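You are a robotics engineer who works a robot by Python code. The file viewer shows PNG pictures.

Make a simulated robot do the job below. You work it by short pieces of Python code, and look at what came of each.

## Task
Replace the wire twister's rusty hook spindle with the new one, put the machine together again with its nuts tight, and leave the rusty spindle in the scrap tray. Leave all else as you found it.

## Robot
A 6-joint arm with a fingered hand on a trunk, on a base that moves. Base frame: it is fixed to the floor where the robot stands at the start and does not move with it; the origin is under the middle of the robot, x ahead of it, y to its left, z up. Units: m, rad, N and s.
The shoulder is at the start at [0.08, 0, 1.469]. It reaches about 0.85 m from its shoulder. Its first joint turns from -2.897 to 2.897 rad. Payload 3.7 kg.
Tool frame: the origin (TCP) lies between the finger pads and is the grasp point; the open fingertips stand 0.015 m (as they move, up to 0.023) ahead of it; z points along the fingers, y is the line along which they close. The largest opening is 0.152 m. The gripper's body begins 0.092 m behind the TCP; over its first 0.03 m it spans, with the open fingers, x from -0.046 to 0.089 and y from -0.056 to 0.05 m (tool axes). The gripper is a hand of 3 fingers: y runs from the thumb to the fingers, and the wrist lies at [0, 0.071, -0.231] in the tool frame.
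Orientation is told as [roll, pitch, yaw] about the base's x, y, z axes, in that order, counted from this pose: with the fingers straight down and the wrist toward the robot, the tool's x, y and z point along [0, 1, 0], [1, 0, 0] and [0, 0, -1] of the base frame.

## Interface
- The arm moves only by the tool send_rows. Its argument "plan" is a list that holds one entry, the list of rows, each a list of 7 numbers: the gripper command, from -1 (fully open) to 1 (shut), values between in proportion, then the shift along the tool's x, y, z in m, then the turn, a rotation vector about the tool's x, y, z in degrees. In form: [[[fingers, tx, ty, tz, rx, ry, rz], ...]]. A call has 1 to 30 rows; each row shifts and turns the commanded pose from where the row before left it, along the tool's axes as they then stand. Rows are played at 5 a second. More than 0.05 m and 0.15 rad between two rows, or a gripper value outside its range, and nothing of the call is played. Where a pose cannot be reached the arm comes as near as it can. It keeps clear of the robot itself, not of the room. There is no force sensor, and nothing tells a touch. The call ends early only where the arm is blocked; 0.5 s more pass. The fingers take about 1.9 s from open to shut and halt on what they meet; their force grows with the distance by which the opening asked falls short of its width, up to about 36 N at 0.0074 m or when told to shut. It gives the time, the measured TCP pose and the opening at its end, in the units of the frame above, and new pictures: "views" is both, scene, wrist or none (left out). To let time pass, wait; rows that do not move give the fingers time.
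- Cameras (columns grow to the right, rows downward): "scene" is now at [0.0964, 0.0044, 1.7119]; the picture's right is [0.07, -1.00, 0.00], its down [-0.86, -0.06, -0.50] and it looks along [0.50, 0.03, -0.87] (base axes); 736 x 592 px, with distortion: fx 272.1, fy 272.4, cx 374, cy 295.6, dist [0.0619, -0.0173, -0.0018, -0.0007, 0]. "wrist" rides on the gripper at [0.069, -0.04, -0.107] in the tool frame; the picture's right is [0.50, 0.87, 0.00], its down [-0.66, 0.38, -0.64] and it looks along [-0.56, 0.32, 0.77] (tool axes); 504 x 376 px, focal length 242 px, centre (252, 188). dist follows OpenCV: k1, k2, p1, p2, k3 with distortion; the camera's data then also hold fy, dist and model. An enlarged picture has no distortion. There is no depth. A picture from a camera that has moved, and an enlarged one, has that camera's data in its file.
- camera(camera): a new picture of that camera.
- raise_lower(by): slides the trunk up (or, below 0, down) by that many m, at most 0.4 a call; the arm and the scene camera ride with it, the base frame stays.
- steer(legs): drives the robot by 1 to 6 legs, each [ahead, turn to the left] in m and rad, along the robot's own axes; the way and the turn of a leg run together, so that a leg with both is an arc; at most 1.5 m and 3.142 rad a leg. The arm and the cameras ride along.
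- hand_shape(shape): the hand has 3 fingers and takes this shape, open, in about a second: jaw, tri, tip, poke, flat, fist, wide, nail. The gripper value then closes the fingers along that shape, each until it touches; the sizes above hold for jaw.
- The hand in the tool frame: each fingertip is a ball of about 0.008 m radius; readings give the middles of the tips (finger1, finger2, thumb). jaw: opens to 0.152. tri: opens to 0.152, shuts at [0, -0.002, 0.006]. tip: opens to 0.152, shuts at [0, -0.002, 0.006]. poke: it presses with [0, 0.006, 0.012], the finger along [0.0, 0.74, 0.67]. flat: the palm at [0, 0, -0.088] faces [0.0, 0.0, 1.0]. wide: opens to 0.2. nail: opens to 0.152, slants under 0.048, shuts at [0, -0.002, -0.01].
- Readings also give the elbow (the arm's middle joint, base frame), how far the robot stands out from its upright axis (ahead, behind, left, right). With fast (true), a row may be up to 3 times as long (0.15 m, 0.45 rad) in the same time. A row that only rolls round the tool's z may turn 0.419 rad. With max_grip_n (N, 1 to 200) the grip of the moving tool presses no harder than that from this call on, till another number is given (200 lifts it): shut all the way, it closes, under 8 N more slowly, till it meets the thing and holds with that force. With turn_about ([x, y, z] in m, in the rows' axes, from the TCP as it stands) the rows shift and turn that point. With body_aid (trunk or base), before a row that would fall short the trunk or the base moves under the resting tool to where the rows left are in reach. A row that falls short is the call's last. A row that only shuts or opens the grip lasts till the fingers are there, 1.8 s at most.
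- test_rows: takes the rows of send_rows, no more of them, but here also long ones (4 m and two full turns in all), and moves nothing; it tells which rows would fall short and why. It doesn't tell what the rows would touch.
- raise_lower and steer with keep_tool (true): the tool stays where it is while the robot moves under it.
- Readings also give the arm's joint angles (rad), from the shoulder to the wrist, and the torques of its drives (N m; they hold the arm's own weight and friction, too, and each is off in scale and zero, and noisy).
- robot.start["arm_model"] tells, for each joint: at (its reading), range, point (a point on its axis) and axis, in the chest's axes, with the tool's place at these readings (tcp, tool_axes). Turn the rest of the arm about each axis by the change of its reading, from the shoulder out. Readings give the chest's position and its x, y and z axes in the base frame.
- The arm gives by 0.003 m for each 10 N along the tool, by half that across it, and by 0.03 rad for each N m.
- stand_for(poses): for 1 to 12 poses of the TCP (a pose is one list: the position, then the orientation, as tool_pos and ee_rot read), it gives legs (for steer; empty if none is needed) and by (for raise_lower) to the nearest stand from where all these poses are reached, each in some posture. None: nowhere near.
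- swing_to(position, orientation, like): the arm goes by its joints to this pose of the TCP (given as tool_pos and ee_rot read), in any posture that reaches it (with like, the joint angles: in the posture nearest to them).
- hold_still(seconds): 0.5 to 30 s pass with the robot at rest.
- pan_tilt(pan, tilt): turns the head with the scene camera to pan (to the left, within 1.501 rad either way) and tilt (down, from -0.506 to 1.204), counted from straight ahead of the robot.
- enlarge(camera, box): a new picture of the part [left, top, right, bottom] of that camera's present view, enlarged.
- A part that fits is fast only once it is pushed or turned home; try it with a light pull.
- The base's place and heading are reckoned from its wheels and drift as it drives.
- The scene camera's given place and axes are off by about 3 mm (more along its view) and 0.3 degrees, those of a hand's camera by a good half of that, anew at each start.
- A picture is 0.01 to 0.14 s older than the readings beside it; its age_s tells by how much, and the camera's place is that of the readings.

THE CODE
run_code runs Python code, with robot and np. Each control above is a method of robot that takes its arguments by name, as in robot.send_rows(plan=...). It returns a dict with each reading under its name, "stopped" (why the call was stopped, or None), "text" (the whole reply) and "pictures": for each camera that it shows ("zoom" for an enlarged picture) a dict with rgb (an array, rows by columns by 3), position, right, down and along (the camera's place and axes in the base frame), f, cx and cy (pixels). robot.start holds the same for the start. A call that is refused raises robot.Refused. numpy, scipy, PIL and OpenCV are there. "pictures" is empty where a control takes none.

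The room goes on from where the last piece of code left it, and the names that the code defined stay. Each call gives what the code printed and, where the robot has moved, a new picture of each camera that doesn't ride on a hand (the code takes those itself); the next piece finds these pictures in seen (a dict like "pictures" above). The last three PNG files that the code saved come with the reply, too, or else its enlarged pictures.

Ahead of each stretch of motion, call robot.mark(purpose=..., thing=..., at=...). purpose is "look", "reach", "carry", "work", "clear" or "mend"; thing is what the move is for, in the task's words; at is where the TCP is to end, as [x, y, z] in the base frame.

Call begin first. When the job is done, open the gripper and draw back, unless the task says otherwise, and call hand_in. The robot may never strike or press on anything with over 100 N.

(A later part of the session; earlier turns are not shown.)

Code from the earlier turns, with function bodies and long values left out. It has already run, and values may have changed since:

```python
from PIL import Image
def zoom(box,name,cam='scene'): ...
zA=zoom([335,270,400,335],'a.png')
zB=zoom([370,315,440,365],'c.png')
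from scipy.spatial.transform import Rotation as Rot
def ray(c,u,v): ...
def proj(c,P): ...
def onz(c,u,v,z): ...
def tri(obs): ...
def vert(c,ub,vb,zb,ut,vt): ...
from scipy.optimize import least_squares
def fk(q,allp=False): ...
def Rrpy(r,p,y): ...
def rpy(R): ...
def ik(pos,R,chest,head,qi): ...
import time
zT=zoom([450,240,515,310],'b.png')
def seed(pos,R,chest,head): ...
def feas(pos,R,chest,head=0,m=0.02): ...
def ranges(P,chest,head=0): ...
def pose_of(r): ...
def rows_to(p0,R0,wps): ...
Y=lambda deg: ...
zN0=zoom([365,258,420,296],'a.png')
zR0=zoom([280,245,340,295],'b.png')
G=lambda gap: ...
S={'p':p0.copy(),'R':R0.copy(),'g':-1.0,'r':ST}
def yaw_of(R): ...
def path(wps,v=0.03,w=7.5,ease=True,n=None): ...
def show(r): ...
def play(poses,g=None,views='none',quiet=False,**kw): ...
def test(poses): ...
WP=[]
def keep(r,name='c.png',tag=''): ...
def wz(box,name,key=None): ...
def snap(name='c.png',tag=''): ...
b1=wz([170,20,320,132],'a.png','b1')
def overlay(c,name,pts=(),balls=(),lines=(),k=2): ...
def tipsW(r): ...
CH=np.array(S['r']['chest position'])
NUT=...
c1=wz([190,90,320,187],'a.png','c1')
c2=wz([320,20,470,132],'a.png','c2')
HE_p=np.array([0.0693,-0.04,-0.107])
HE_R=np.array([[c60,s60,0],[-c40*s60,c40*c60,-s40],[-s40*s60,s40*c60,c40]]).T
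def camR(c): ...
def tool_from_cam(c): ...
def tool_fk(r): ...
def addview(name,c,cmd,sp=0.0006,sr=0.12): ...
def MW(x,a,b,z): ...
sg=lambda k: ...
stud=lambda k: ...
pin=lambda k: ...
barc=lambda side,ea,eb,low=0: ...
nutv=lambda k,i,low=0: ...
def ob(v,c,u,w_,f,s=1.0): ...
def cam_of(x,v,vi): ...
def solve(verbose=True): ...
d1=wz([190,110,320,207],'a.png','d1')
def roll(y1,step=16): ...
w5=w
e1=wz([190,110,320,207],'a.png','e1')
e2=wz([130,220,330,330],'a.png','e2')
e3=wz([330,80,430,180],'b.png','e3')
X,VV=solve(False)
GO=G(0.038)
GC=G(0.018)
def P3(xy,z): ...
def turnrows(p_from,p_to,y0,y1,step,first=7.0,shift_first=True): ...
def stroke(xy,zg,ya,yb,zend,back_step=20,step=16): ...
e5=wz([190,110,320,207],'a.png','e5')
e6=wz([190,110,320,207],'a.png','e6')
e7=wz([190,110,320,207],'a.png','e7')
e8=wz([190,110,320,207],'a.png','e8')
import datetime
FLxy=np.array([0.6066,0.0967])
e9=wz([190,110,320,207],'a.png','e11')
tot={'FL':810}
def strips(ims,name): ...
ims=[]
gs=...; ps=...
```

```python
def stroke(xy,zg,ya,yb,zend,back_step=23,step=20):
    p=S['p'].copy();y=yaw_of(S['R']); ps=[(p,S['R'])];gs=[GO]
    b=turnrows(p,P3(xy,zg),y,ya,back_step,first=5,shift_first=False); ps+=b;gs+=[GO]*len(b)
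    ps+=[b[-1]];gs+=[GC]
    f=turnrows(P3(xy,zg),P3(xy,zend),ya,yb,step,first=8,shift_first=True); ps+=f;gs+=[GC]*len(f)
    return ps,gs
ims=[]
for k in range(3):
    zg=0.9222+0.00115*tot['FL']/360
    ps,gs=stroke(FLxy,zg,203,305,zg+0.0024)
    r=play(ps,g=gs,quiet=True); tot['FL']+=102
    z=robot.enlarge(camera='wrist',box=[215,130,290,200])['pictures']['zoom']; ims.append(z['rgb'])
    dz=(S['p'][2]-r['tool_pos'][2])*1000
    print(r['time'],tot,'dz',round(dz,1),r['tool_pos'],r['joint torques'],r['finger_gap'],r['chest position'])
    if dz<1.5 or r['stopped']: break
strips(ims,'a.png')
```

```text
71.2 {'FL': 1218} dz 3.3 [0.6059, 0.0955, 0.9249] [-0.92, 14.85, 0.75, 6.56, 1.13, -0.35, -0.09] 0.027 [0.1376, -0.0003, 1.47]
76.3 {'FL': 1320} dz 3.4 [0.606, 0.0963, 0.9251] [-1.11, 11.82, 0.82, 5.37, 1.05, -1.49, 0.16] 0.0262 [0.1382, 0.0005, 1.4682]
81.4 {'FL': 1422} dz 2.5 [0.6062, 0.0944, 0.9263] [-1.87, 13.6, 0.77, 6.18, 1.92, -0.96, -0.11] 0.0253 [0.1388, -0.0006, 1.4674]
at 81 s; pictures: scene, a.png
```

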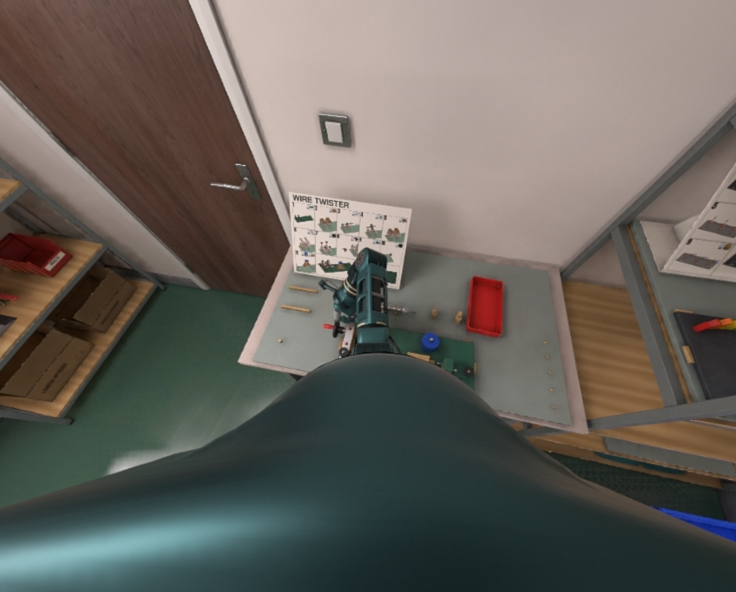

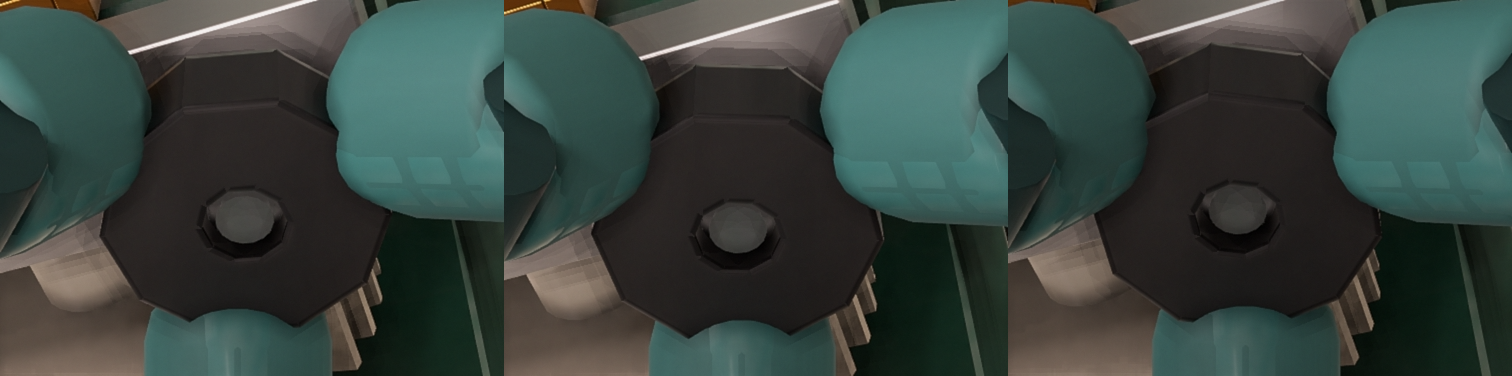

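```python
def ev(deg): return np.array([np.cos(np.radians(deg)),np.sin(np.radians(deg))])
def spin_rows(xy,z0,dz_cycle,ncyc,ccw=True,e=0.009,per=3,psi=233):
    hs=[psi-60,psi-180,psi-300] if ccw else [psi-60,psi+60,psi+180]
    V=[xy+2*e*ev(h) for h in hs]; ps=[]
    for k in range(int(round(3*ncyc))):
        A,B=V[k%3],V[(k+1)%3]
        for j in range(1,per+1):
            t=j/per; ps.append((P3(A+(B-A)*t,z0+dz_cycle*(k+t)/3),Y(psi)))
    return ps
GS=G(0.040)
FLxy=np.array([0.6068,0.0963])
p=S['p'].copy()
ps=[(p,S['R'])]+turnrows(p,P3(FLxy,0.9263),305,238,23,first=5,shift_first=False)+[(P3(FLxy+0.018*ev(173),0.9263),Y(233))]
ps+=spin_rows(FLxy,0.9263,0.0007,2)
print(len(ps),test(ps))
r=play(ps,g=GS)
w=snap('c.png','spin1')
f1=wz([190,90,320,187],'a.png','f1')
```

```text
24 every row is in reach
fingertips at the last pose, as now bent (base frame): [[0.595, 0.081, 0.923], [0.57, 0.101, 0.923], [0.6, 0.114, 0.923]]
t 87.5 pos [0.5872 0.0976 0.9272] rpy [  -0.29   -0.17 -127.37] yaw 232.63 gap 0.0402 stop None
   cmd-meas mm [1.7 0.9 0.5] deg [-0.04 -0.33  0.37] tips [[0.0235, 0.0137, 0.0055], [-0.0243, 0.0137, 0.0058], [-0.0004, -0.0281, 0.0059]] chest [0.1362, -0.0009, 1.469]
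   q [-0.129, 0.101, 0.0, 1.698, 0.494, -1.304, 2.344] tq [0.15, 7.88, 0.81, 5.24, 0.48, 0.22, -0.1]
pic 5 spin1
f1 {'f': 937.8, 'cx': 240.4, 'cy': 379.9}
at 88 s; pictures: scene, c.png, a.png
```

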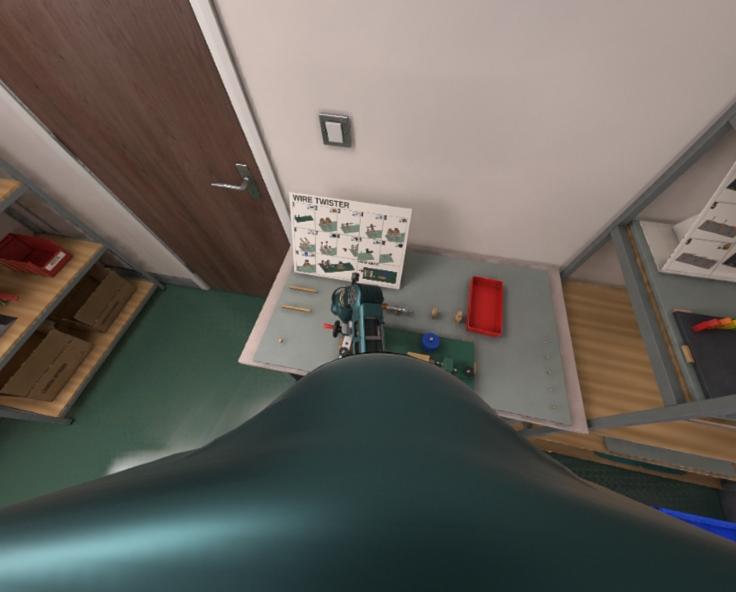

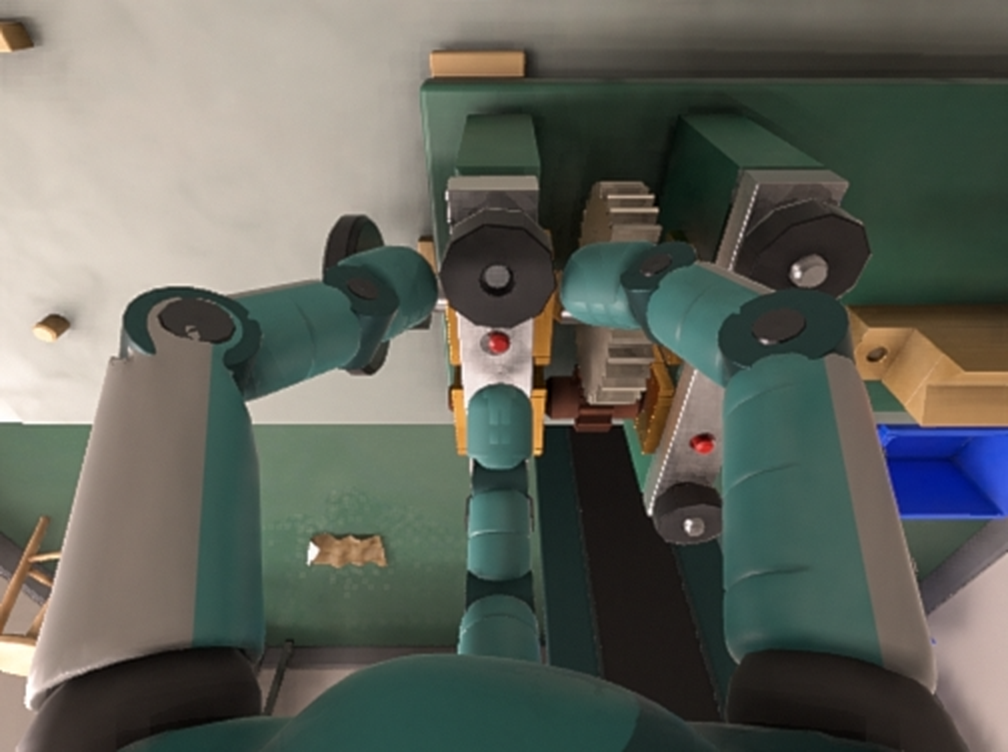

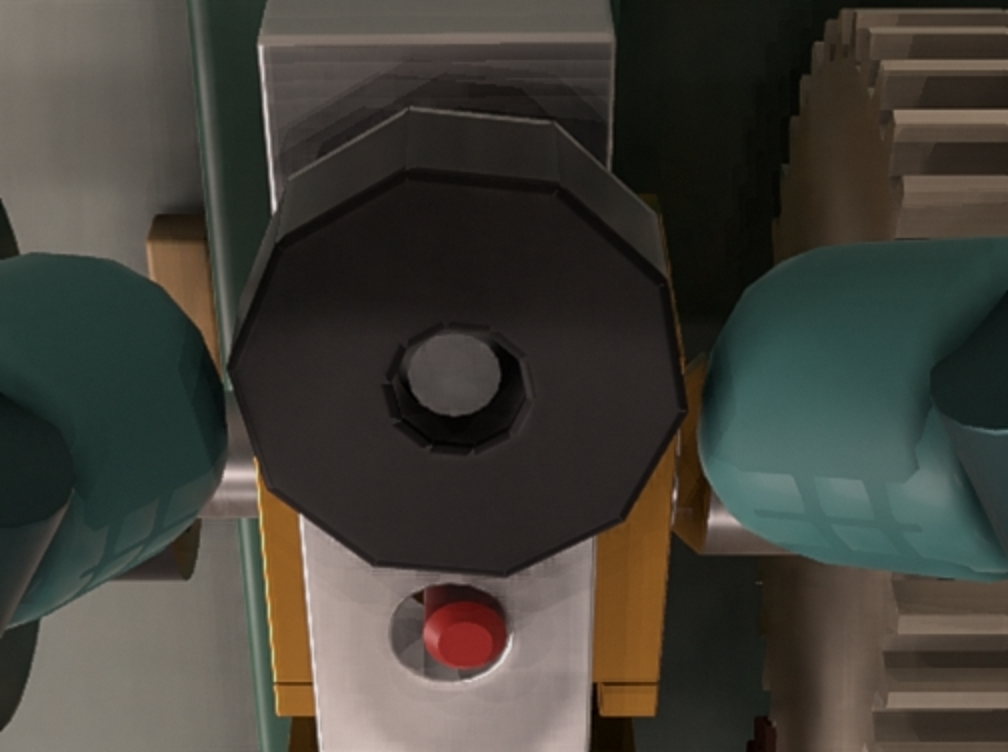

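```python
from scipy.ndimage import gaussian_filter, map_coordinates
from scipy.optimize import minimize
def best_tool(c,cmd=None):
    pc,Rc=tool_from_cam(c); pt,Rt=c['tool']
    if cmd is None: return 0.35*pc+0.65*pt,Rot.from_matrix([Rc,Rt]).mean([0.4,0.6]).as_matrix()
    return 0.2*pc+0.4*pt+0.4*np.array(cmd[0]),Rot.from_matrix([Rc,Rt,cmd[1]]).mean([0.3,0.5,0.2]).as_matrix()
def calcam(c,p,R):
    Rc=R@HE_R@Rot.from_rotvec([X['ha'],X['hb'],X['hc']]).as_matrix()
    d=dict(c); d.update(position=p+R@(HE_p+[X['hx'],X['hy'],X['hz']]),right=Rc[:,0],down=Rc[:,1],along=Rc[:,2]); return d
def cc(c,cmd='S'):
    return calcam(c,*best_tool(c,(S['p'],S['R']) if isinstance(cmd,str) else cmd))
def grad(c,s):
    I=np.sqrt(c['rgb'].astype(float)/255)
    return [np.stack([gaussian_filter(I[...,k],s,order=o) for k in range(3)]) for o in ((0,1),(1,0))]
def edge_score(c,Gd,A,B,n=8,cap=None):
    a=proj(c,A);b=proj(c,B); t=np.linspace(0.12,0.88,n)[None,:,None]
    P=a[:,None]*(1-t)+b[:,None]*t-0.5; d=b-a; d/=np.linalg.norm(d,axis=1,keepdims=True)+1e-9
    nx=np.repeat(-d[:,1],n);ny=np.repeat(d[:,0],n); P=P.reshape(-1,2)
    g=sum((map_coordinates(Gd[0][k],[P[:,1],P[:,0]],order=1,mode='constant')*nx+map_coordinates(Gd[1][k],[P[:,1],P[:,0]],order=1,mode='constant')*ny)**2 for k in range(3))
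    return np.mean(g**0.25)
RN=0.01495;HN=0.010
def nut_edges(c,P,an):
    a=an+np.arange(11)*np.pi/5; V=np.c_[P[0]+RN*np.cos(a),P[1]+RN*np.sin(a),np.full(11,P[2])]
    A=list(V[:-1]);B=list(V[1:]); dn=np.array([0,0,HN])
    for i in range(10):
        m=(V[i]+V[i+1])/2; nrm=m-[P[0],P[1],P[2]]
        if nrm@(c['position']-m)>0.15*np.linalg.norm(nrm)*np.linalg.norm((c['position']-m)[:2]): A.append(V[i]-dn);B.append(V[i+1]-dn)
    Vh=np.c_[P[0]+0.0047*np.cos(a),P[1]+0.0047*np.sin(a),np.full(11,P[2])]
    return np.array(A),np.array(B)
def fit_nut(c,P0,rng=0.003,name=None):
    G1=grad(c,3.0);G2=grad(c,1.2); P0=np.array(P0,float); cand=[]
    ex=np.array(c['right']);ey=np.array(c['down'])
    g=np.arange(-rng,rng+1e-6,0.00075)
    for an in np.radians(np.arange(0,36,6)):
        for u in g:
            for v in g:
                P=P0+u*ex+v*ey; cand.append((edge_score(c,G1,*nut_edges(c,P,an),n=4),*P,an))
    cand.sort(reverse=True); best=None
    for k in cand[:4]:
        y=np.r_[np.array(k[1:4])*1000,k[4]*15]
        for Gd in (G1,G2):
            f=lambda y:-edge_score(c,Gd,*nut_edges(c,y[:3]/1000,y[3]/15))
            s=minimize(f,y,method='Nelder-Mead',options=dict(initial_simplex=y+np.r_[np.zeros((1,4)),np.eye(4)*0.6],xatol=0.01,fatol=1e-6)); y=s.x
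        if best is None or s.fun<best.fun: best=s
    P=best.x[:3]/1000;an=best.x[3]/15
    if name:
        A,B=nut_edges(c,P,an); overlay(c,name,lines=[np.array([a,b]) for a,b in zip(A,B)],k=1)
    return P,np.degrees(an)%36,-best.fun
t=time.time()
print(fit_nut(cc(f1),[0.607,0.096,0.9255],name='a.png'),time.time()-t)
print(fit_nut(cc(c1,None),[0.607,0.096,0.920],name='b.png'))
```

```text
(array([0.6088, 0.0952, 0.9267]), np.float64(4.642957400906192), np.float64(0.3164700365248844)) 1.1417980194091797
(array([0.6074, 0.0966, 0.9203]), np.float64(28.622558394833323), np.float64(0.3093480452056983))
at 88 s; pictures: a.png, b.png
```

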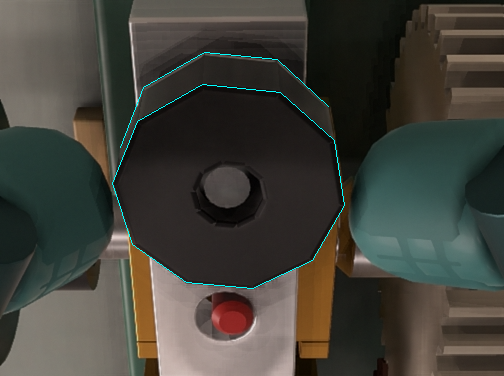

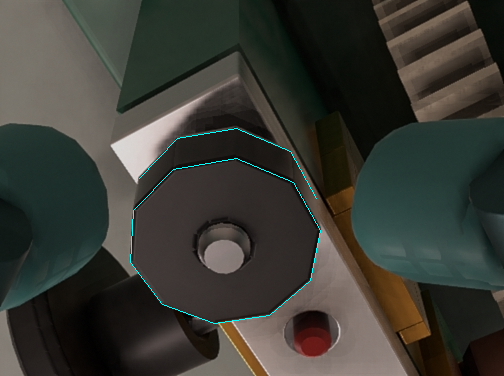

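```python
def look_nut(xy,zguess,name='a.png',box=[190,90,320,187]):
    z=robot.enlarge(camera='wrist',box=box)['pictures']['zoom']; z['tool']=pose_of(S['r'])
    P,an,sc=fit_nut(cc(z,None),[xy[0],xy[1],zguess],name='fit.png')
    Image.fromarray(z['rgb']).save('raw.png')
    strips([z['rgb'],np.array(Image.open('fit.png'))],name)
    import os; os.remove('fit.png'); os.remove('raw.png')
    print('nut',P,'rise mm',round((P[2]-0.9201)*1000,1),'ang',round(an,1),'score',round(sc,3)); return P,z
ps=spin_rows(FLxy,0.9280,0.0007,5,e=0.0095,per=2)
print(len(ps),test(ps))
r=play(ps,g=GS)
P,z=look_nut(FLxy,0.9295)
```

```text
30 every row is in reach
fingertips at the last pose, as now bent (base frame): [[0.597, 0.073, 0.925], [0.559, 0.102, 0.925], [0.603, 0.121, 0.925]]
t 94.1 pos [0.5867 0.098  0.9309] rpy [   0.06   -0.23 -127.48] yaw 232.52 gap 0.039 stop None
   cmd-meas mm [1.2 0.6 0.6] deg [ 0.22 -0.09  0.48] tips [[0.0235, 0.0137, 0.0055], [-0.0243, 0.0137, 0.0058], [-0.0004, -0.0281, 0.0059]] chest [0.1362, -0.0009, 1.4677]
   q [-0.134, 0.096, 0.0, 1.719, 0.485, -1.312, 2.354] tq [0.09, 7.3, 0.76, 5.57, 0.48, 0.19, -0.09]
nut [0.6084 0.0951 0.9263] rise mm 6.2 ang 10.5 score 0.326
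at 94 s; pictures: scene, a.png
```

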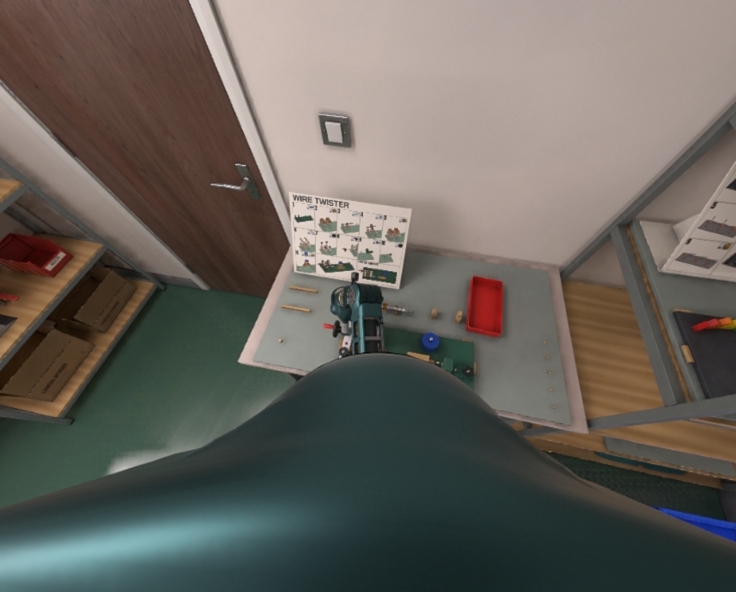

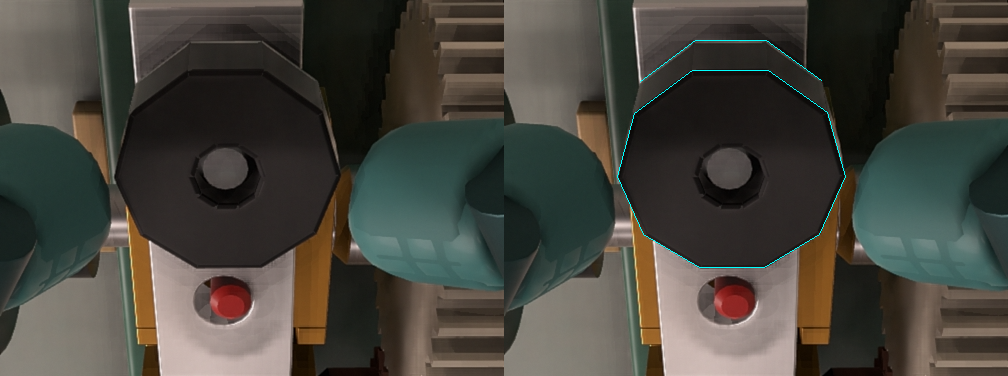

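```python
FLxy=np.array([0.6072,0.0963])
ps=[(P3(FLxy+0.006*ev(173),0.9285),Y(233)),(P3(FLxy,0.9280),Y(233)),(P3(FLxy,0.9280),Y(233)),(P3(FLxy,0.930),Y(240)),(P3(FLxy,0.932),Y(247))]
r=play(ps,g=[GS,GS,G(0.022),G(0.022),G(0.022)])
g1=wz([190,110,320,207],'a.png','g1')
```

```text
t 96.4 pos [0.6055 0.0969 0.9324] rpy [   0.      0.06 -113.56] yaw 246.44 gap 0.026 stop None
   cmd-meas mm [ 1.7 -0.6 -0.4] deg [-0.05  0.02  0.56] tips [[0.0172, 0.0107, 0.0044], [-0.0175, 0.0099, 0.0043], [-0.0003, -0.0201, 0.0054]] chest [0.1377, -0.0008, 1.4682]
   q [-0.089, 0.19, 0.0, 1.595, 0.606, -1.433, 2.094] tq [-1.39, 7.7, 0.85, 5.57, 0.82, -0.1, 0.13]
g1 {'f': 937.8, 'cx': 240.4, 'cy': 302.4}
at 96 s; pictures: scene, a.png
```

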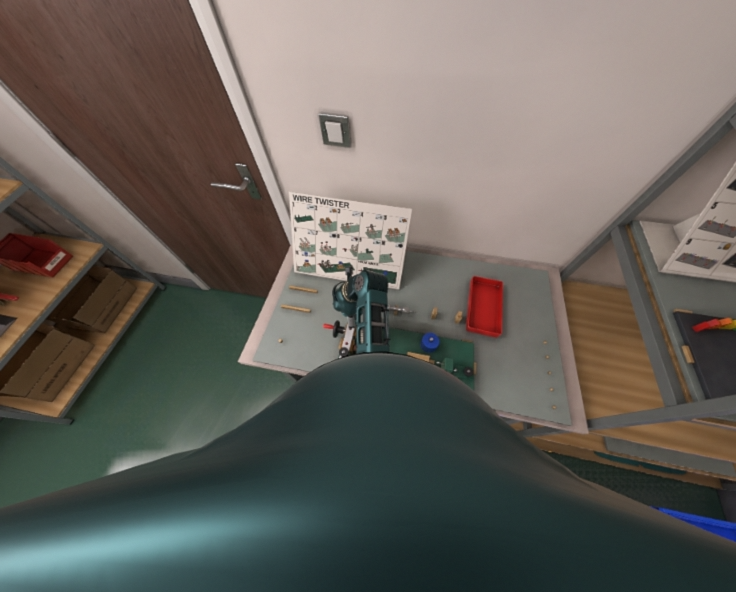

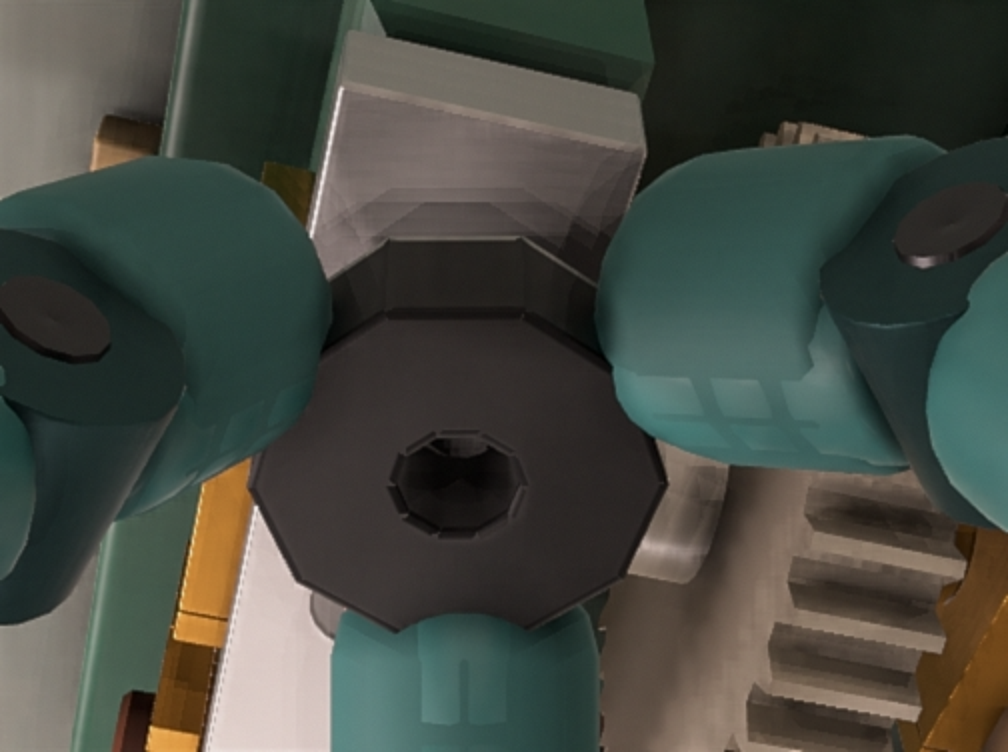

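```python
def pnp(obs,c0,sp=0.003,sr=0.005):
    """obs: (zoom,u,v,P); refine the pose shared by these zooms"""
    R0_=camR(c0);p0_=np.array(c0['position'])
    def f(y):
        R=Rot.from_rotvec(y[3:]*sr).as_matrix()@R0_;p=p0_+y[:3]*sp;res=list(y)
        for c,u,v,P in obs:
            Q=R.T@(P-p);res+=[(Q[0]/Q[2]*c['f']+c['cx']-u),(Q[1]/Q[2]*c['f']+c['cy']-v)]
        return res
    s=least_squares(f,np.zeros(6),loss='soft_l1',f_scale=2);R=Rot.from_rotvec(s.x[3:]*sr).as_matrix()@R0_
    print('pnp',s.x.round(2),'res',s.fun[6:].round(1))
    return p0_+s.x[:3]*sp,R
def withpose(c,p,R):
    d=dict(c);d.update(position=p,right=R[:,0],down=R[:,1],along=R[:,2]);return d
SP=pnp([(zA,268,100,stud('FL')(X)),(zA,475,133,stud('FR')(X)),(zA,196,368,stud('NL')(X)),(zA,251,195,pin('FL')(X)),(zA,458,230,pin('FR')(X)),(zA,220,310,pin('NL')(X)),(zA,432,346,pin('NR')(X)),(zN0,192,399,stud('FR')(X)),(zN0,167,541,pin('FR')(X))],zA)
sA,sB,sN,sR,sT=[withpose(c,*SP) for c in (zA,zB,zN0,zR0,zT)]
def vc(c,v): return withpose(c,*cam_of(X,v,VV[v]))
print('Vblock foot',tri([(sN,113,339),(vc(e3,'V5'),145,134)]))
print('Vblock top',tri([(sN,112,271),(vc(e3,'V5'),191,192.5)]))
print('spindle end',tri([(sN,73,240),(vc(e3,'V5'),245,113)]))
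print('ped foot',tri([(vc(b1,'V2'),449/2,252/2),(vc(w5,'V5'),531/2,182/2)]))
print('ped foot2',tri([(vc(b1,'V2'),612/2,257/2),(vc(WP[2],'V3'),505/2,151/2)]))
print('rail',tri([(sR,443,431),(vc(WP[2],'V3'),0,147/2)]), onz(sR,443,431,0.812))
Pn,an,sc=fit_nut(cc(g1),S['p']+[0,0,-0.001],name='a.png'); print(Pn,Pn-best_tool(g1,(S['p'],S['R']))[0],sc)
```

```text
pnp [ 0.29 -0.13  0.31 -0.23 -0.6  -0.44] res [-0.1  0.5  0.2  1.6 -0.4  0.7 -0.5  0.1  0.5 -0.2 -0.  -0.9 -0.2 -0.2  0.1  0.2  0.3 -1.2]
Vblock foot (array([0.6871, 0.0427, 0.8118]), [0.0001, 0.0001])
Vblock top (array([0.6875, 0.0434, 0.8454]), [0.0007, 0.0007])
spindle end (array([0.7012, 0.0552, 0.8414]), [0.0001, 0.0001])
ped foot (array([0.6261, 0.1057, 0.8324]), [0.0001, 0.0001])
ped foot2 (array([0.6225, 0.0819, 0.8318]), [0.0008, 0.0008])
rail (array([0.7443, 0.3002, 0.746 ]), [0.0325, 0.0325]) [0.6662 0.2653 0.812 ]
[0.607  0.0965 0.931 ] [ 0.0006 -0.     -0.0011] 0.24771576509114018
at 96 s; pictures: a.png
```

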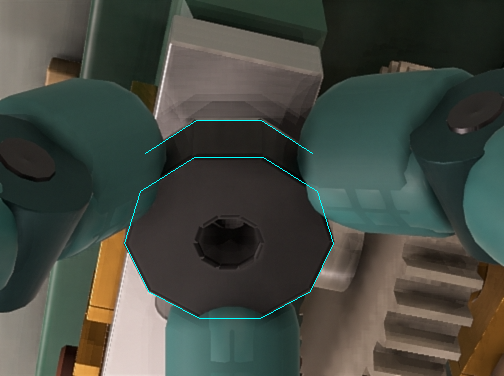

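```python
def onb(c,u,v,b):
    o,d=ray(c,u,v); n=np.array([-np.sin(X['th']),np.cos(X['th']),0]); return o+d*((MW(X,0,b,0)-o)@n)/(d@n)
def AB(P):
    d=np.array(P[:2])-[X['cx'],X['cy']];c,s=np.cos(X['th']),np.sin(X['th']);return np.array([c*d[0]+s*d[1],-s*d[0]+c*d[1],P[2]])
ce2=vc(e2,'V5')
print([AB(onb(ce2,u/2,v/2,0.007)) for u,v in [(472,82),(428,97),(381,99),(333,92),(297,80),(268,57),(253,30)]])
SPOT=dict(FL=MW(X,-0.028,0.22,0)[:2],FR=MW(X,-0.085,0.27,0)[:2],NL=MW(X,-0.085,0.21,0)[:2],NR=MW(X,-0.085,0.15,0)[:2])
for k,xy in SPOT.items(): print(k,xy,ranges(P3(xy,0.829),CH),ranges(P3(xy,0.90),CH))
xy=SPOT['FL']
ps=[(P3(FLxy,0.938),Y(250)),(P3(FLxy,0.947),Y(252))]
sv=dict(S);S['p'],S['R']=ps[-1]
ps+=path([([0.603,0.112,0.958],Y(253)),([0.582,0.195,0.957],Y(256)),([0.551,0.274,0.90],Y(258)),(P3(xy,0.845),Y(258))],v=0.035)
S.update(sv)
ps+=[(P3(xy,0.835),Y(258)),(P3(xy,0.8292),Y(258))]
print(len(ps),test(ps))
robot.mark(purpose='carry',thing='far left nut',at=list(P3(xy,0.829)))
r=play(ps)
w=snap('c.png','FL set')
h1=wz([190,110,320,207],'a.png','h1')
```

```text
[array([0.0279, 0.007 , 0.9135]), array([0.0214, 0.007 , 0.9143]), array([0.014 , 0.007 , 0.9124]), array([0.0058, 0.007 , 0.9086]), array([-0.001 ,  0.007 ,  0.9042]), array([-0.0074,  0.007 ,  0.8974]), array([-0.0118,  0.007 ,  0.8901])]
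FL [0.5446 0.2856] [(126, 216), (226, 316)] [(0, 30), (52, 214), (228, 358)]
FR [0.4944 0.3424] [(140, 224), (236, 322)] [(0, 22), (80, 224), (238, 358)]
NL [0.4867 0.2829] [(0, 8), (86, 220), (232, 358)] [(104, 218), (234, 348)]
NR [0.4791 0.2234] [(0, 214), (226, 358)] [(108, 212), (228, 332)]
13 every row is in reach
fingertips at the last pose, as now bent (base frame): [[0.558, 0.272, 0.823], [0.525, 0.28, 0.824], [0.548, 0.305, 0.823]]
t 99.4 pos [0.5432 0.287  0.8287] rpy [   0.     -0.29 -102.44] yaw 257.56 gap 0.0264 stop None
   cmd-meas mm [ 1.4 -1.4  0.5] deg [ 0.28 -0.06  0.44] tips [[0.0172, 0.0107, 0.0044], [-0.0175, 0.0099, 0.0043], [-0.0003, -0.0201, 0.0054]] chest [0.1359, -0.001, 1.4686]
   q [-0.609, 0.298, 0.0, 1.045, 0.593, -0.888, 2.122] tq [-0.8, 9.04, 0.82, 5.28, 0.36, 0.24, -0.05]
pic 6 FL set
h1 {'f': 937.8, 'cx': 240.4, 'cy': 302.4}
at 99 s; pictures: scene, c.png, a.png
```

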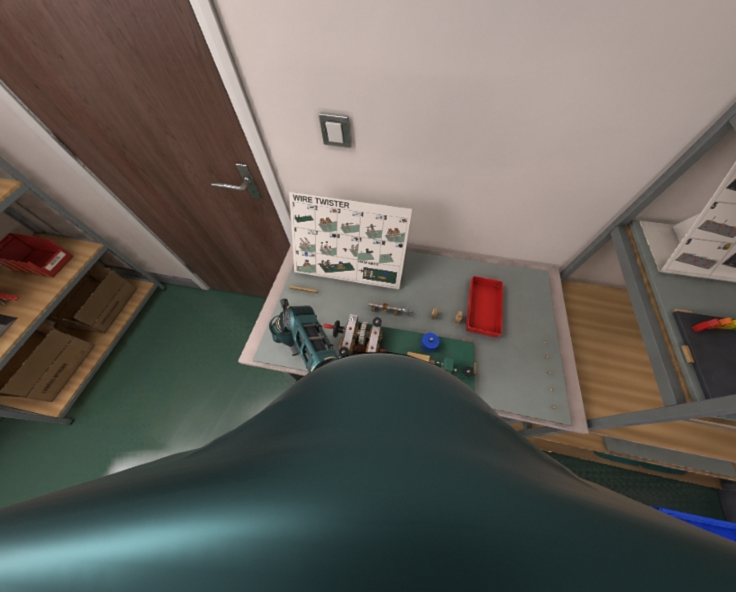

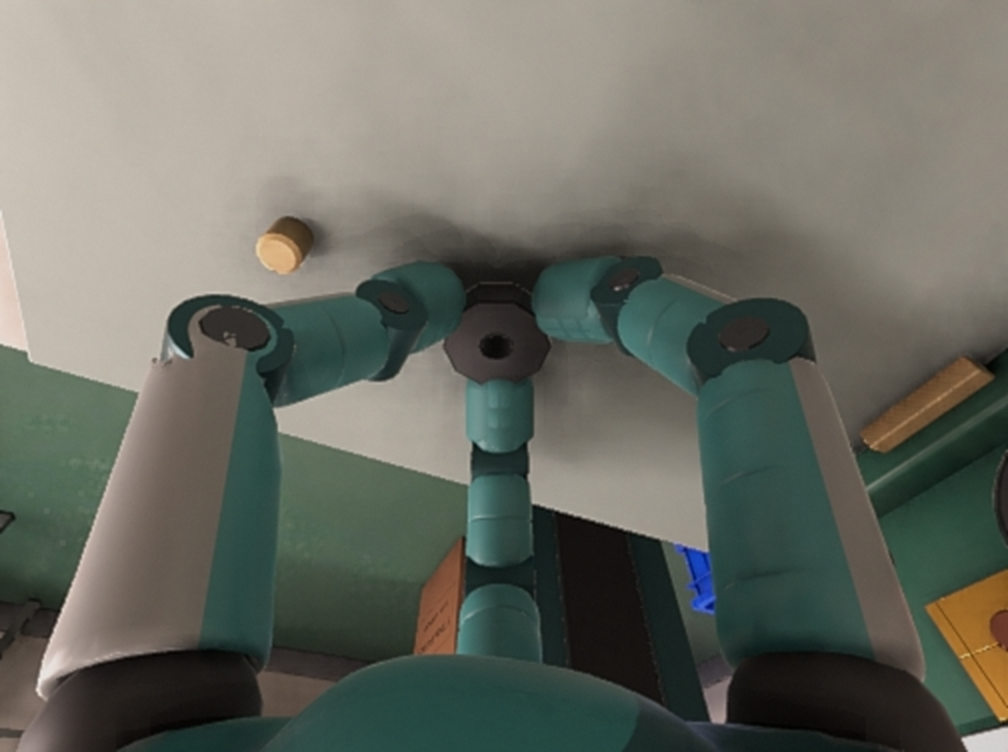

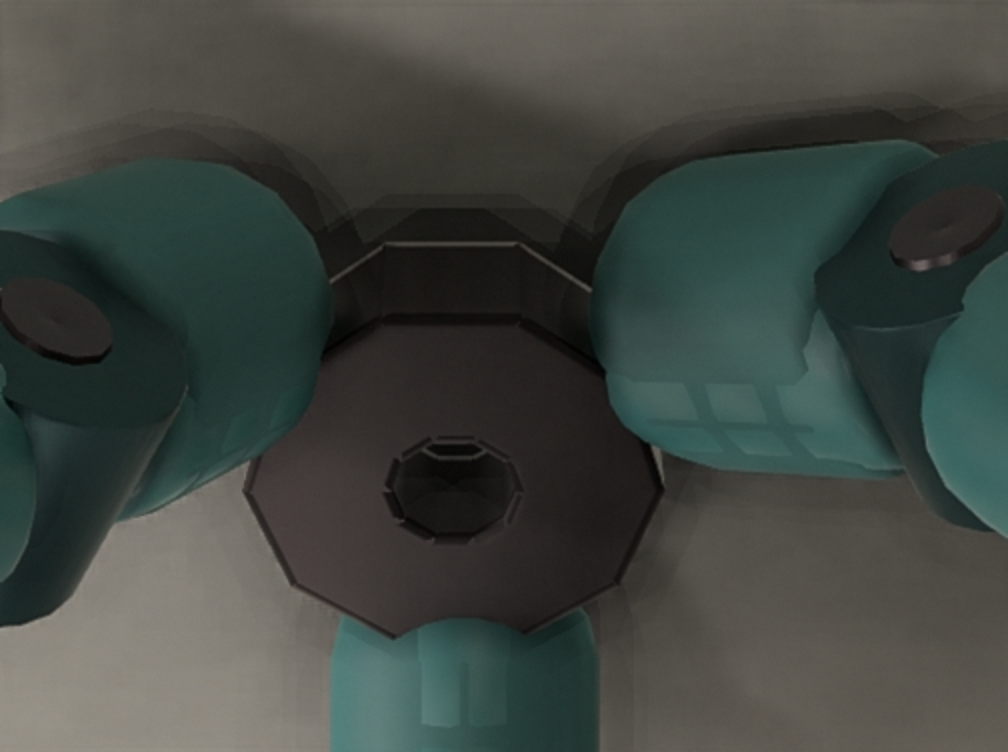

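```python
def recenter(dp,dyaw=0.0):
    S['p']=S['p']-np.array(dp)/1000; S['R']=Rot.from_euler('z',-dyaw,degrees=True).as_matrix()@S['R']
recenter([1.2,-1.0,0.4],0.35)
STORE={'FL':(S['p'].copy(),yaw_of(S['R']))}
def chain(pre,wps,**kw):
    sv=dict(S)
    if pre: S['p'],S['R']=pre[-1]
    out=list(pre)+path(wps,**kw); S.update(sv); return out
def here(): return (S['p'].copy(),S['R'])
robot.mark(purpose='clear',thing='far left nut',at=list(S['p']+[0,0,0.02]))
p=S['p'].copy()
r=play([here(),(p+[0,0,0.015],S['R'])],g=GS,quiet=True)
xy=NUT['FR']
ps=chain([],[([0.548,0.275,0.895],Y(252)),([0.575,0.19,0.958],Y(232)),([0.594,0.05,0.962],Y(200)),(P3(xy,0.940),Y(193))],v=0.038)
ps+=[(P3(xy,0.930),Y(193)),(P3(xy,0.9225),Y(193))]
print(len(ps),test(ps))
robot.mark(purpose='reach',thing='far right nut',at=list(P3(xy,0.9225)))
r=play(ps,g=GS)
P,z=look_nut(xy,0.920,box=[190,110,320,207])
```

```text
13 every row is in reach
fingertips at the last pose, as now bent (base frame): [[0.589, -0.01, 0.917], [0.579, 0.036, 0.917], [0.625, 0.022, 0.917]]
t 104.2 pos [0.598  0.0169 0.9225] rpy [   0.29   -0.34 -166.79] yaw 193.21 gap 0.0411 stop None
   cmd-meas mm [-1.  -0.4  0. ] deg [ 0.36 -0.27 -0.21] tips [[0.0238, 0.0137, 0.0051], [-0.0242, 0.0147, 0.0064], [0.0001, -0.0275, 0.0062]] chest [0.136, -0.001, 1.4686]
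   q [-0.007, 0.049, 0.0, 1.751, 0.154, -1.122, 2.902] tq [-0.7, 6.42, 0.76, 5.85, 0.01, 0.49, -0.06]
nut [0.5958 0.0166 0.9191] rise mm -1.0 ang 29.3 score 0.305
at 104 s; pictures: scene, a.png
```

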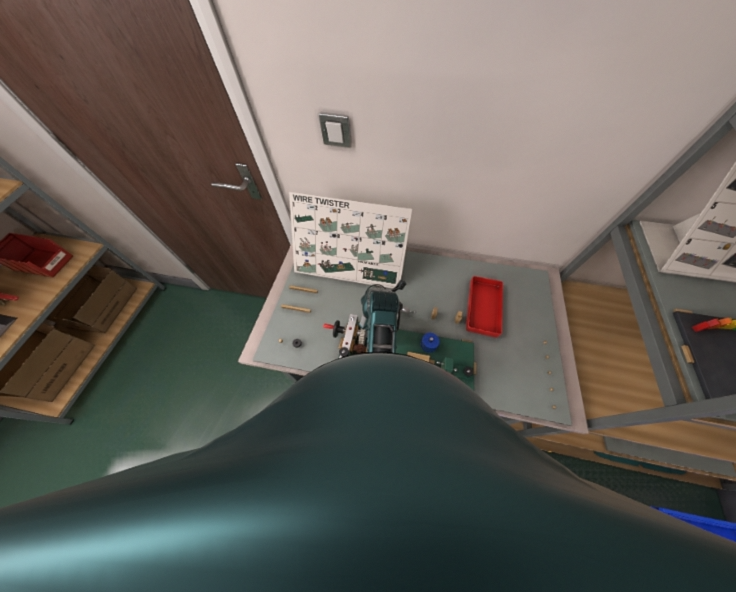

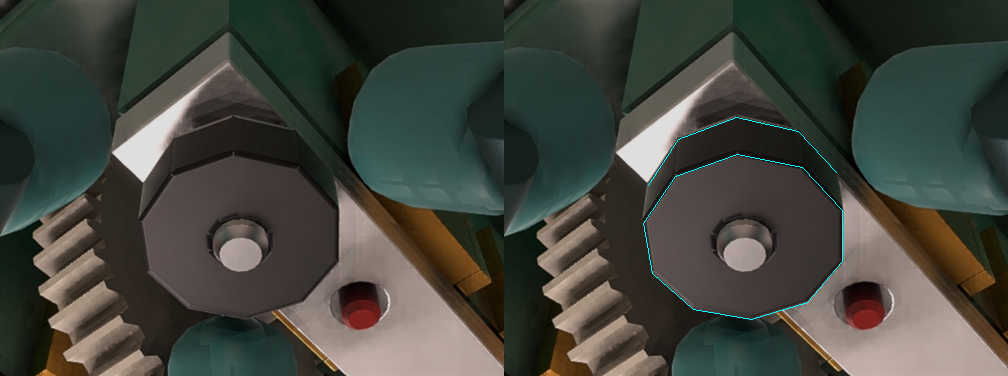

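```python
def loosen(xy,ya,yb,ncyc,zg=0.9225,zs=0.9236):
    c=P3(xy,zg); ps=[(c,Y(ya)),(c,Y(ya))];gs=[GS,GC]
    f=[(c,Y(ya+8))]+turnrows(c,c,ya+8,yb,20);ps+=f;gs+=[GC]*len(f)
    ps+=[ps[-1]];gs+=[GS]
    b=turnrows(c,c,yb,241,23)+[(P3(xy+0.019*ev(173),zs),Y(233))]
    b+=spin_rows(xy,zs,0.0007,ncyc,e=0.0095,per=2);ps+=b;gs+=[GS]*len(b)
    return ps,gs
xy=np.array([0.5960,0.0165]);FRxy=xy
ps,gs=loosen(xy,193,287,2)
print(len(ps),test(ps))
robot.mark(purpose='work',thing='far right nut',at=list(P3(xy,0.9225)))
r=play(ps,g=gs)
P,z=look_nut(xy,0.922)
```

```text
24 every row is in reach
fingertips at the last pose, as now bent (base frame): [[0.588, -0.007, 0.919], [0.55, 0.022, 0.919], [0.594, 0.041, 0.919]]
t 111.4 pos [0.5763 0.0192 0.9261] rpy [  -0.29   -0.23 -127.08] yaw 232.92 gap 0.0398 stop None
   cmd-meas mm [ 0.8 -0.4 -1.1] deg [ 0.01 -0.37  0.08] tips [[0.0238, 0.0137, 0.0051], [-0.0242, 0.0147, 0.0064], [0.0001, -0.0275, 0.0062]] chest [0.136, -0.0014, 1.4686]
   q [0.113, 0.068, 0.0, 1.737, 0.592, -1.435, 2.135] tq [-0.38, 6.56, 0.84, 5.47, 0.49, 0.19, -0.09]
nut [0.5981 0.0164 0.9215] rise mm 1.4 ang 15.1 score 0.299
at 111 s; pictures: scene, a.png
```

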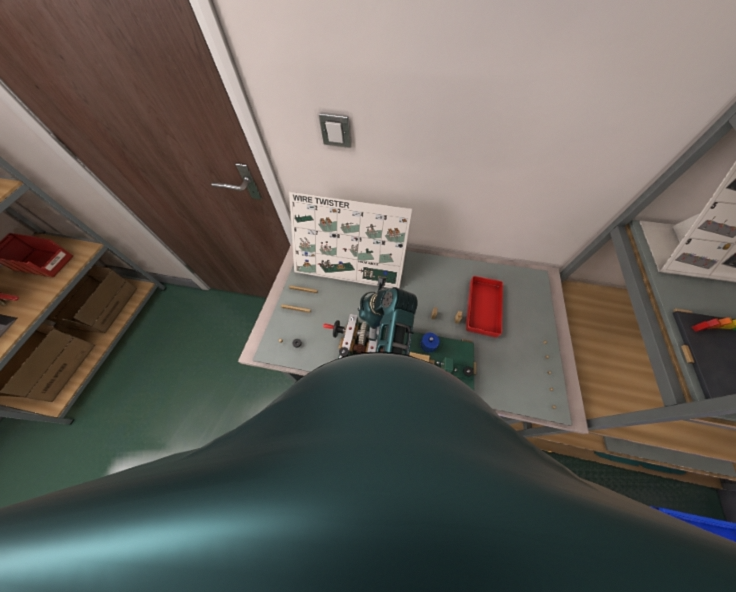

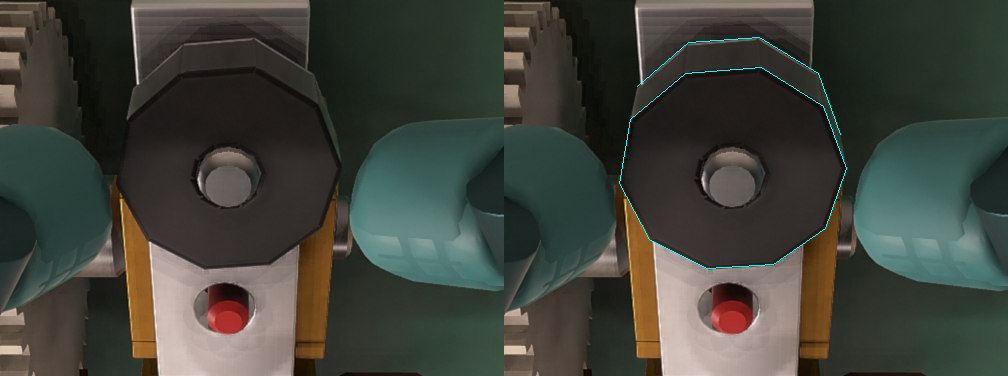

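```python
def stud_above(z,P,name=None,rs=0.0029):
    """height of the stud's top disc over the nut's top, by an edge fit along the nut's axis"""
    c=cc(z,None); Gd=grad(c,1.0); a=np.linspace(0,2*np.pi,17); best=[]
    for h in np.arange(-0.004,0.0045,0.0001):
      for dx in (-0.0003,0,0.0003):
        for rr in (rs-0.0001,rs+0.0001):
            o=P+dx*np.array(c['right'])
            V=np.c_[o[0]+rr*np.cos(a),o[1]+rr*np.sin(a),np.full(17,P[2]+h)]
            best.append((edge_score(c,Gd,V[:-1],V[1:],n=2),h,dx,rr))
    best.sort(reverse=True); return round(best[0][1]*1000,2),round(best[0][2]*1000,2),best[0][3],round(best[0][0],3)
print('FR now',stud_above(z,P))
for nm,zz,g in (('FL tight',c1,[0.607,0.096,0.920]),('FL free',f1,[0.6085,0.0952,0.9265])):
    Pq,_,_=fit_nut(cc(zz,None),g); print(nm,Pq,stud_above(zz,Pq))
```

```text
FR now (np.float64(2.8), 0, 0.0029999999999999996, np.float64(0.319))
FL tight [0.6074 0.0966 0.9203] (np.float64(2.9), 0, 0.0029999999999999996, np.float64(0.394))
FL free [0.6081 0.0949 0.9264] (np.float64(-1.8), -0.3, 0.0029999999999999996, np.float64(0.386))
at 111 s; pictures: none, as the robot has not moved
```

```python
zFR1=z
Pq,aq,_=fit_nut(cc(c2,None),[0.597,0.0165,0.920],name='a.png'); print('FR tight',Pq,aq,stud_above(c2,Pq))
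for nm,zz,g in (('d1',d1,[0.6065,0.096,0.920]),('e1 100',e1,[0.607,0.096,0.9205]),('e5 200',e5,[0.607,0.096,0.921]),('e6 300',e6,[0.607,0.096,0.921]),('e7 400',e7,[0.607,0.096,0.9215]),('e8 500',e8,[0.607,0.096,0.922]),('e9 810',e9,[0.607,0.096,0.923])):
    Pq,aq,_=fit_nut(cc(zz,None),g); print(nm,Pq,round(aq,1),stud_above(zz,Pq))
zz=wz([225,115,275,152],'b.png')
```

```text
FR tight [0.5977 0.0171 0.9209] 28.248553707127794 (np.float64(3.6), 0, 0.0029999999999999996, np.float64(0.336))
d1 [0.6064 0.0961 0.92  ] 28.8 (np.float64(2.9), 0, 0.0029999999999999996, np.float64(0.39))
e1 100 [0.6075 0.0967 0.9201] 17.3 (np.float64(2.9), 0, 0.0029999999999999996, np.float64(0.291))
e5 200 [0.6078 0.0968 0.9202] 10.1 (np.float64(2.5), 0, 0.0029999999999999996, np.float64(0.299))
e6 300 [0.6085 0.097  0.9214] 6.4 (np.float64(2.2), 0, 0.0029999999999999996, np.float64(0.302))
e7 400 [0.6082 0.0968 0.9213] 34.0 (np.float64(1.7), 0, 0.0029999999999999996, np.float64(0.32))
e8 500 [0.6072 0.0969 0.9223] 28.0 (np.float64(1.4), 0, 0.0029999999999999996, np.float64(0.341))
e9 810 [0.6075 0.0967 0.9225] 9.5 (np.float64(0.5), 0, 0.0029999999999999996, np.float64(0.406))
None {'f': 2438.8, 'cx': 272.2, 'cy': 737.4}
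at 111 s; pictures: a.png, b.png
```

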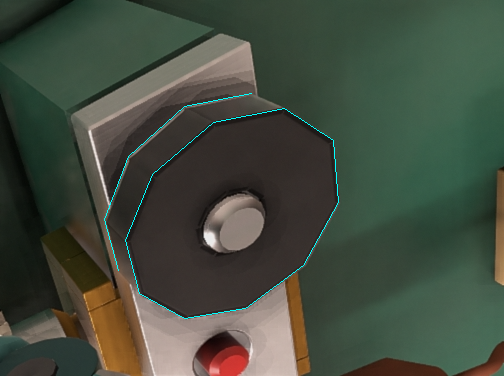

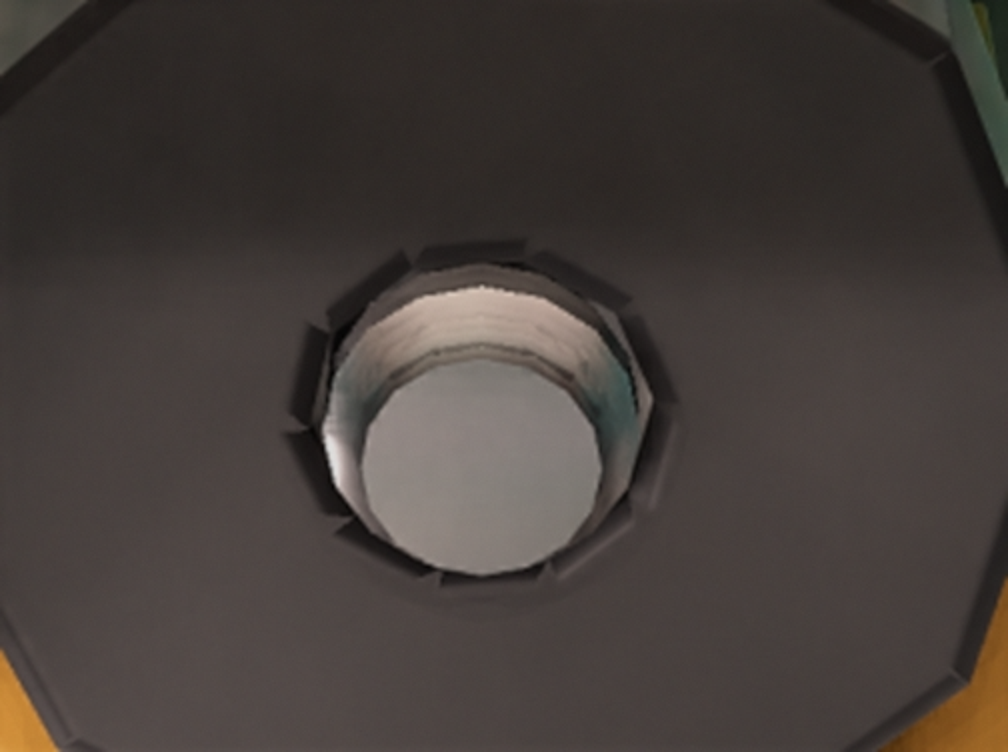

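```python
GS2=G(0.034)
xy=np.array([0.5968,0.0165]);FRxy=xy
ps=spin_rows(xy,0.9240,0.0006,2,e=0.009,per=3)
r=play(ps,g=GS2)
P,z=look_nut(xy,0.922); print(stud_above(z,P))
```

```text
t 115.6 pos [0.5797 0.0205 0.9264] rpy [  -0.29   -0.23 -127.08] yaw 232.92 gap 0.0331 stop None
   cmd-meas mm [-0.8 -1.8 -1.2] deg [ 0.01 -0.37  0.08] tips [[0.0232, 0.013, 0.0064], [-0.0212, 0.0126, 0.0062], [-0.0001, -0.0258, 0.006]] chest [0.1363, -0.001, 1.4686]
   q [0.112, 0.079, 0.0, 1.726, 0.59, -1.433, 2.136] tq [-0.16, 7.66, 0.84, 5.27, 0.61, 0.16, -0.09]
nut [0.5978 0.0173 0.9222] rise mm 2.1 ang 1.5 score 0.312
(np.float64(2.5), 0, 0.0029999999999999996, np.float64(0.336))
at 116 s; pictures: scene, a.png
```

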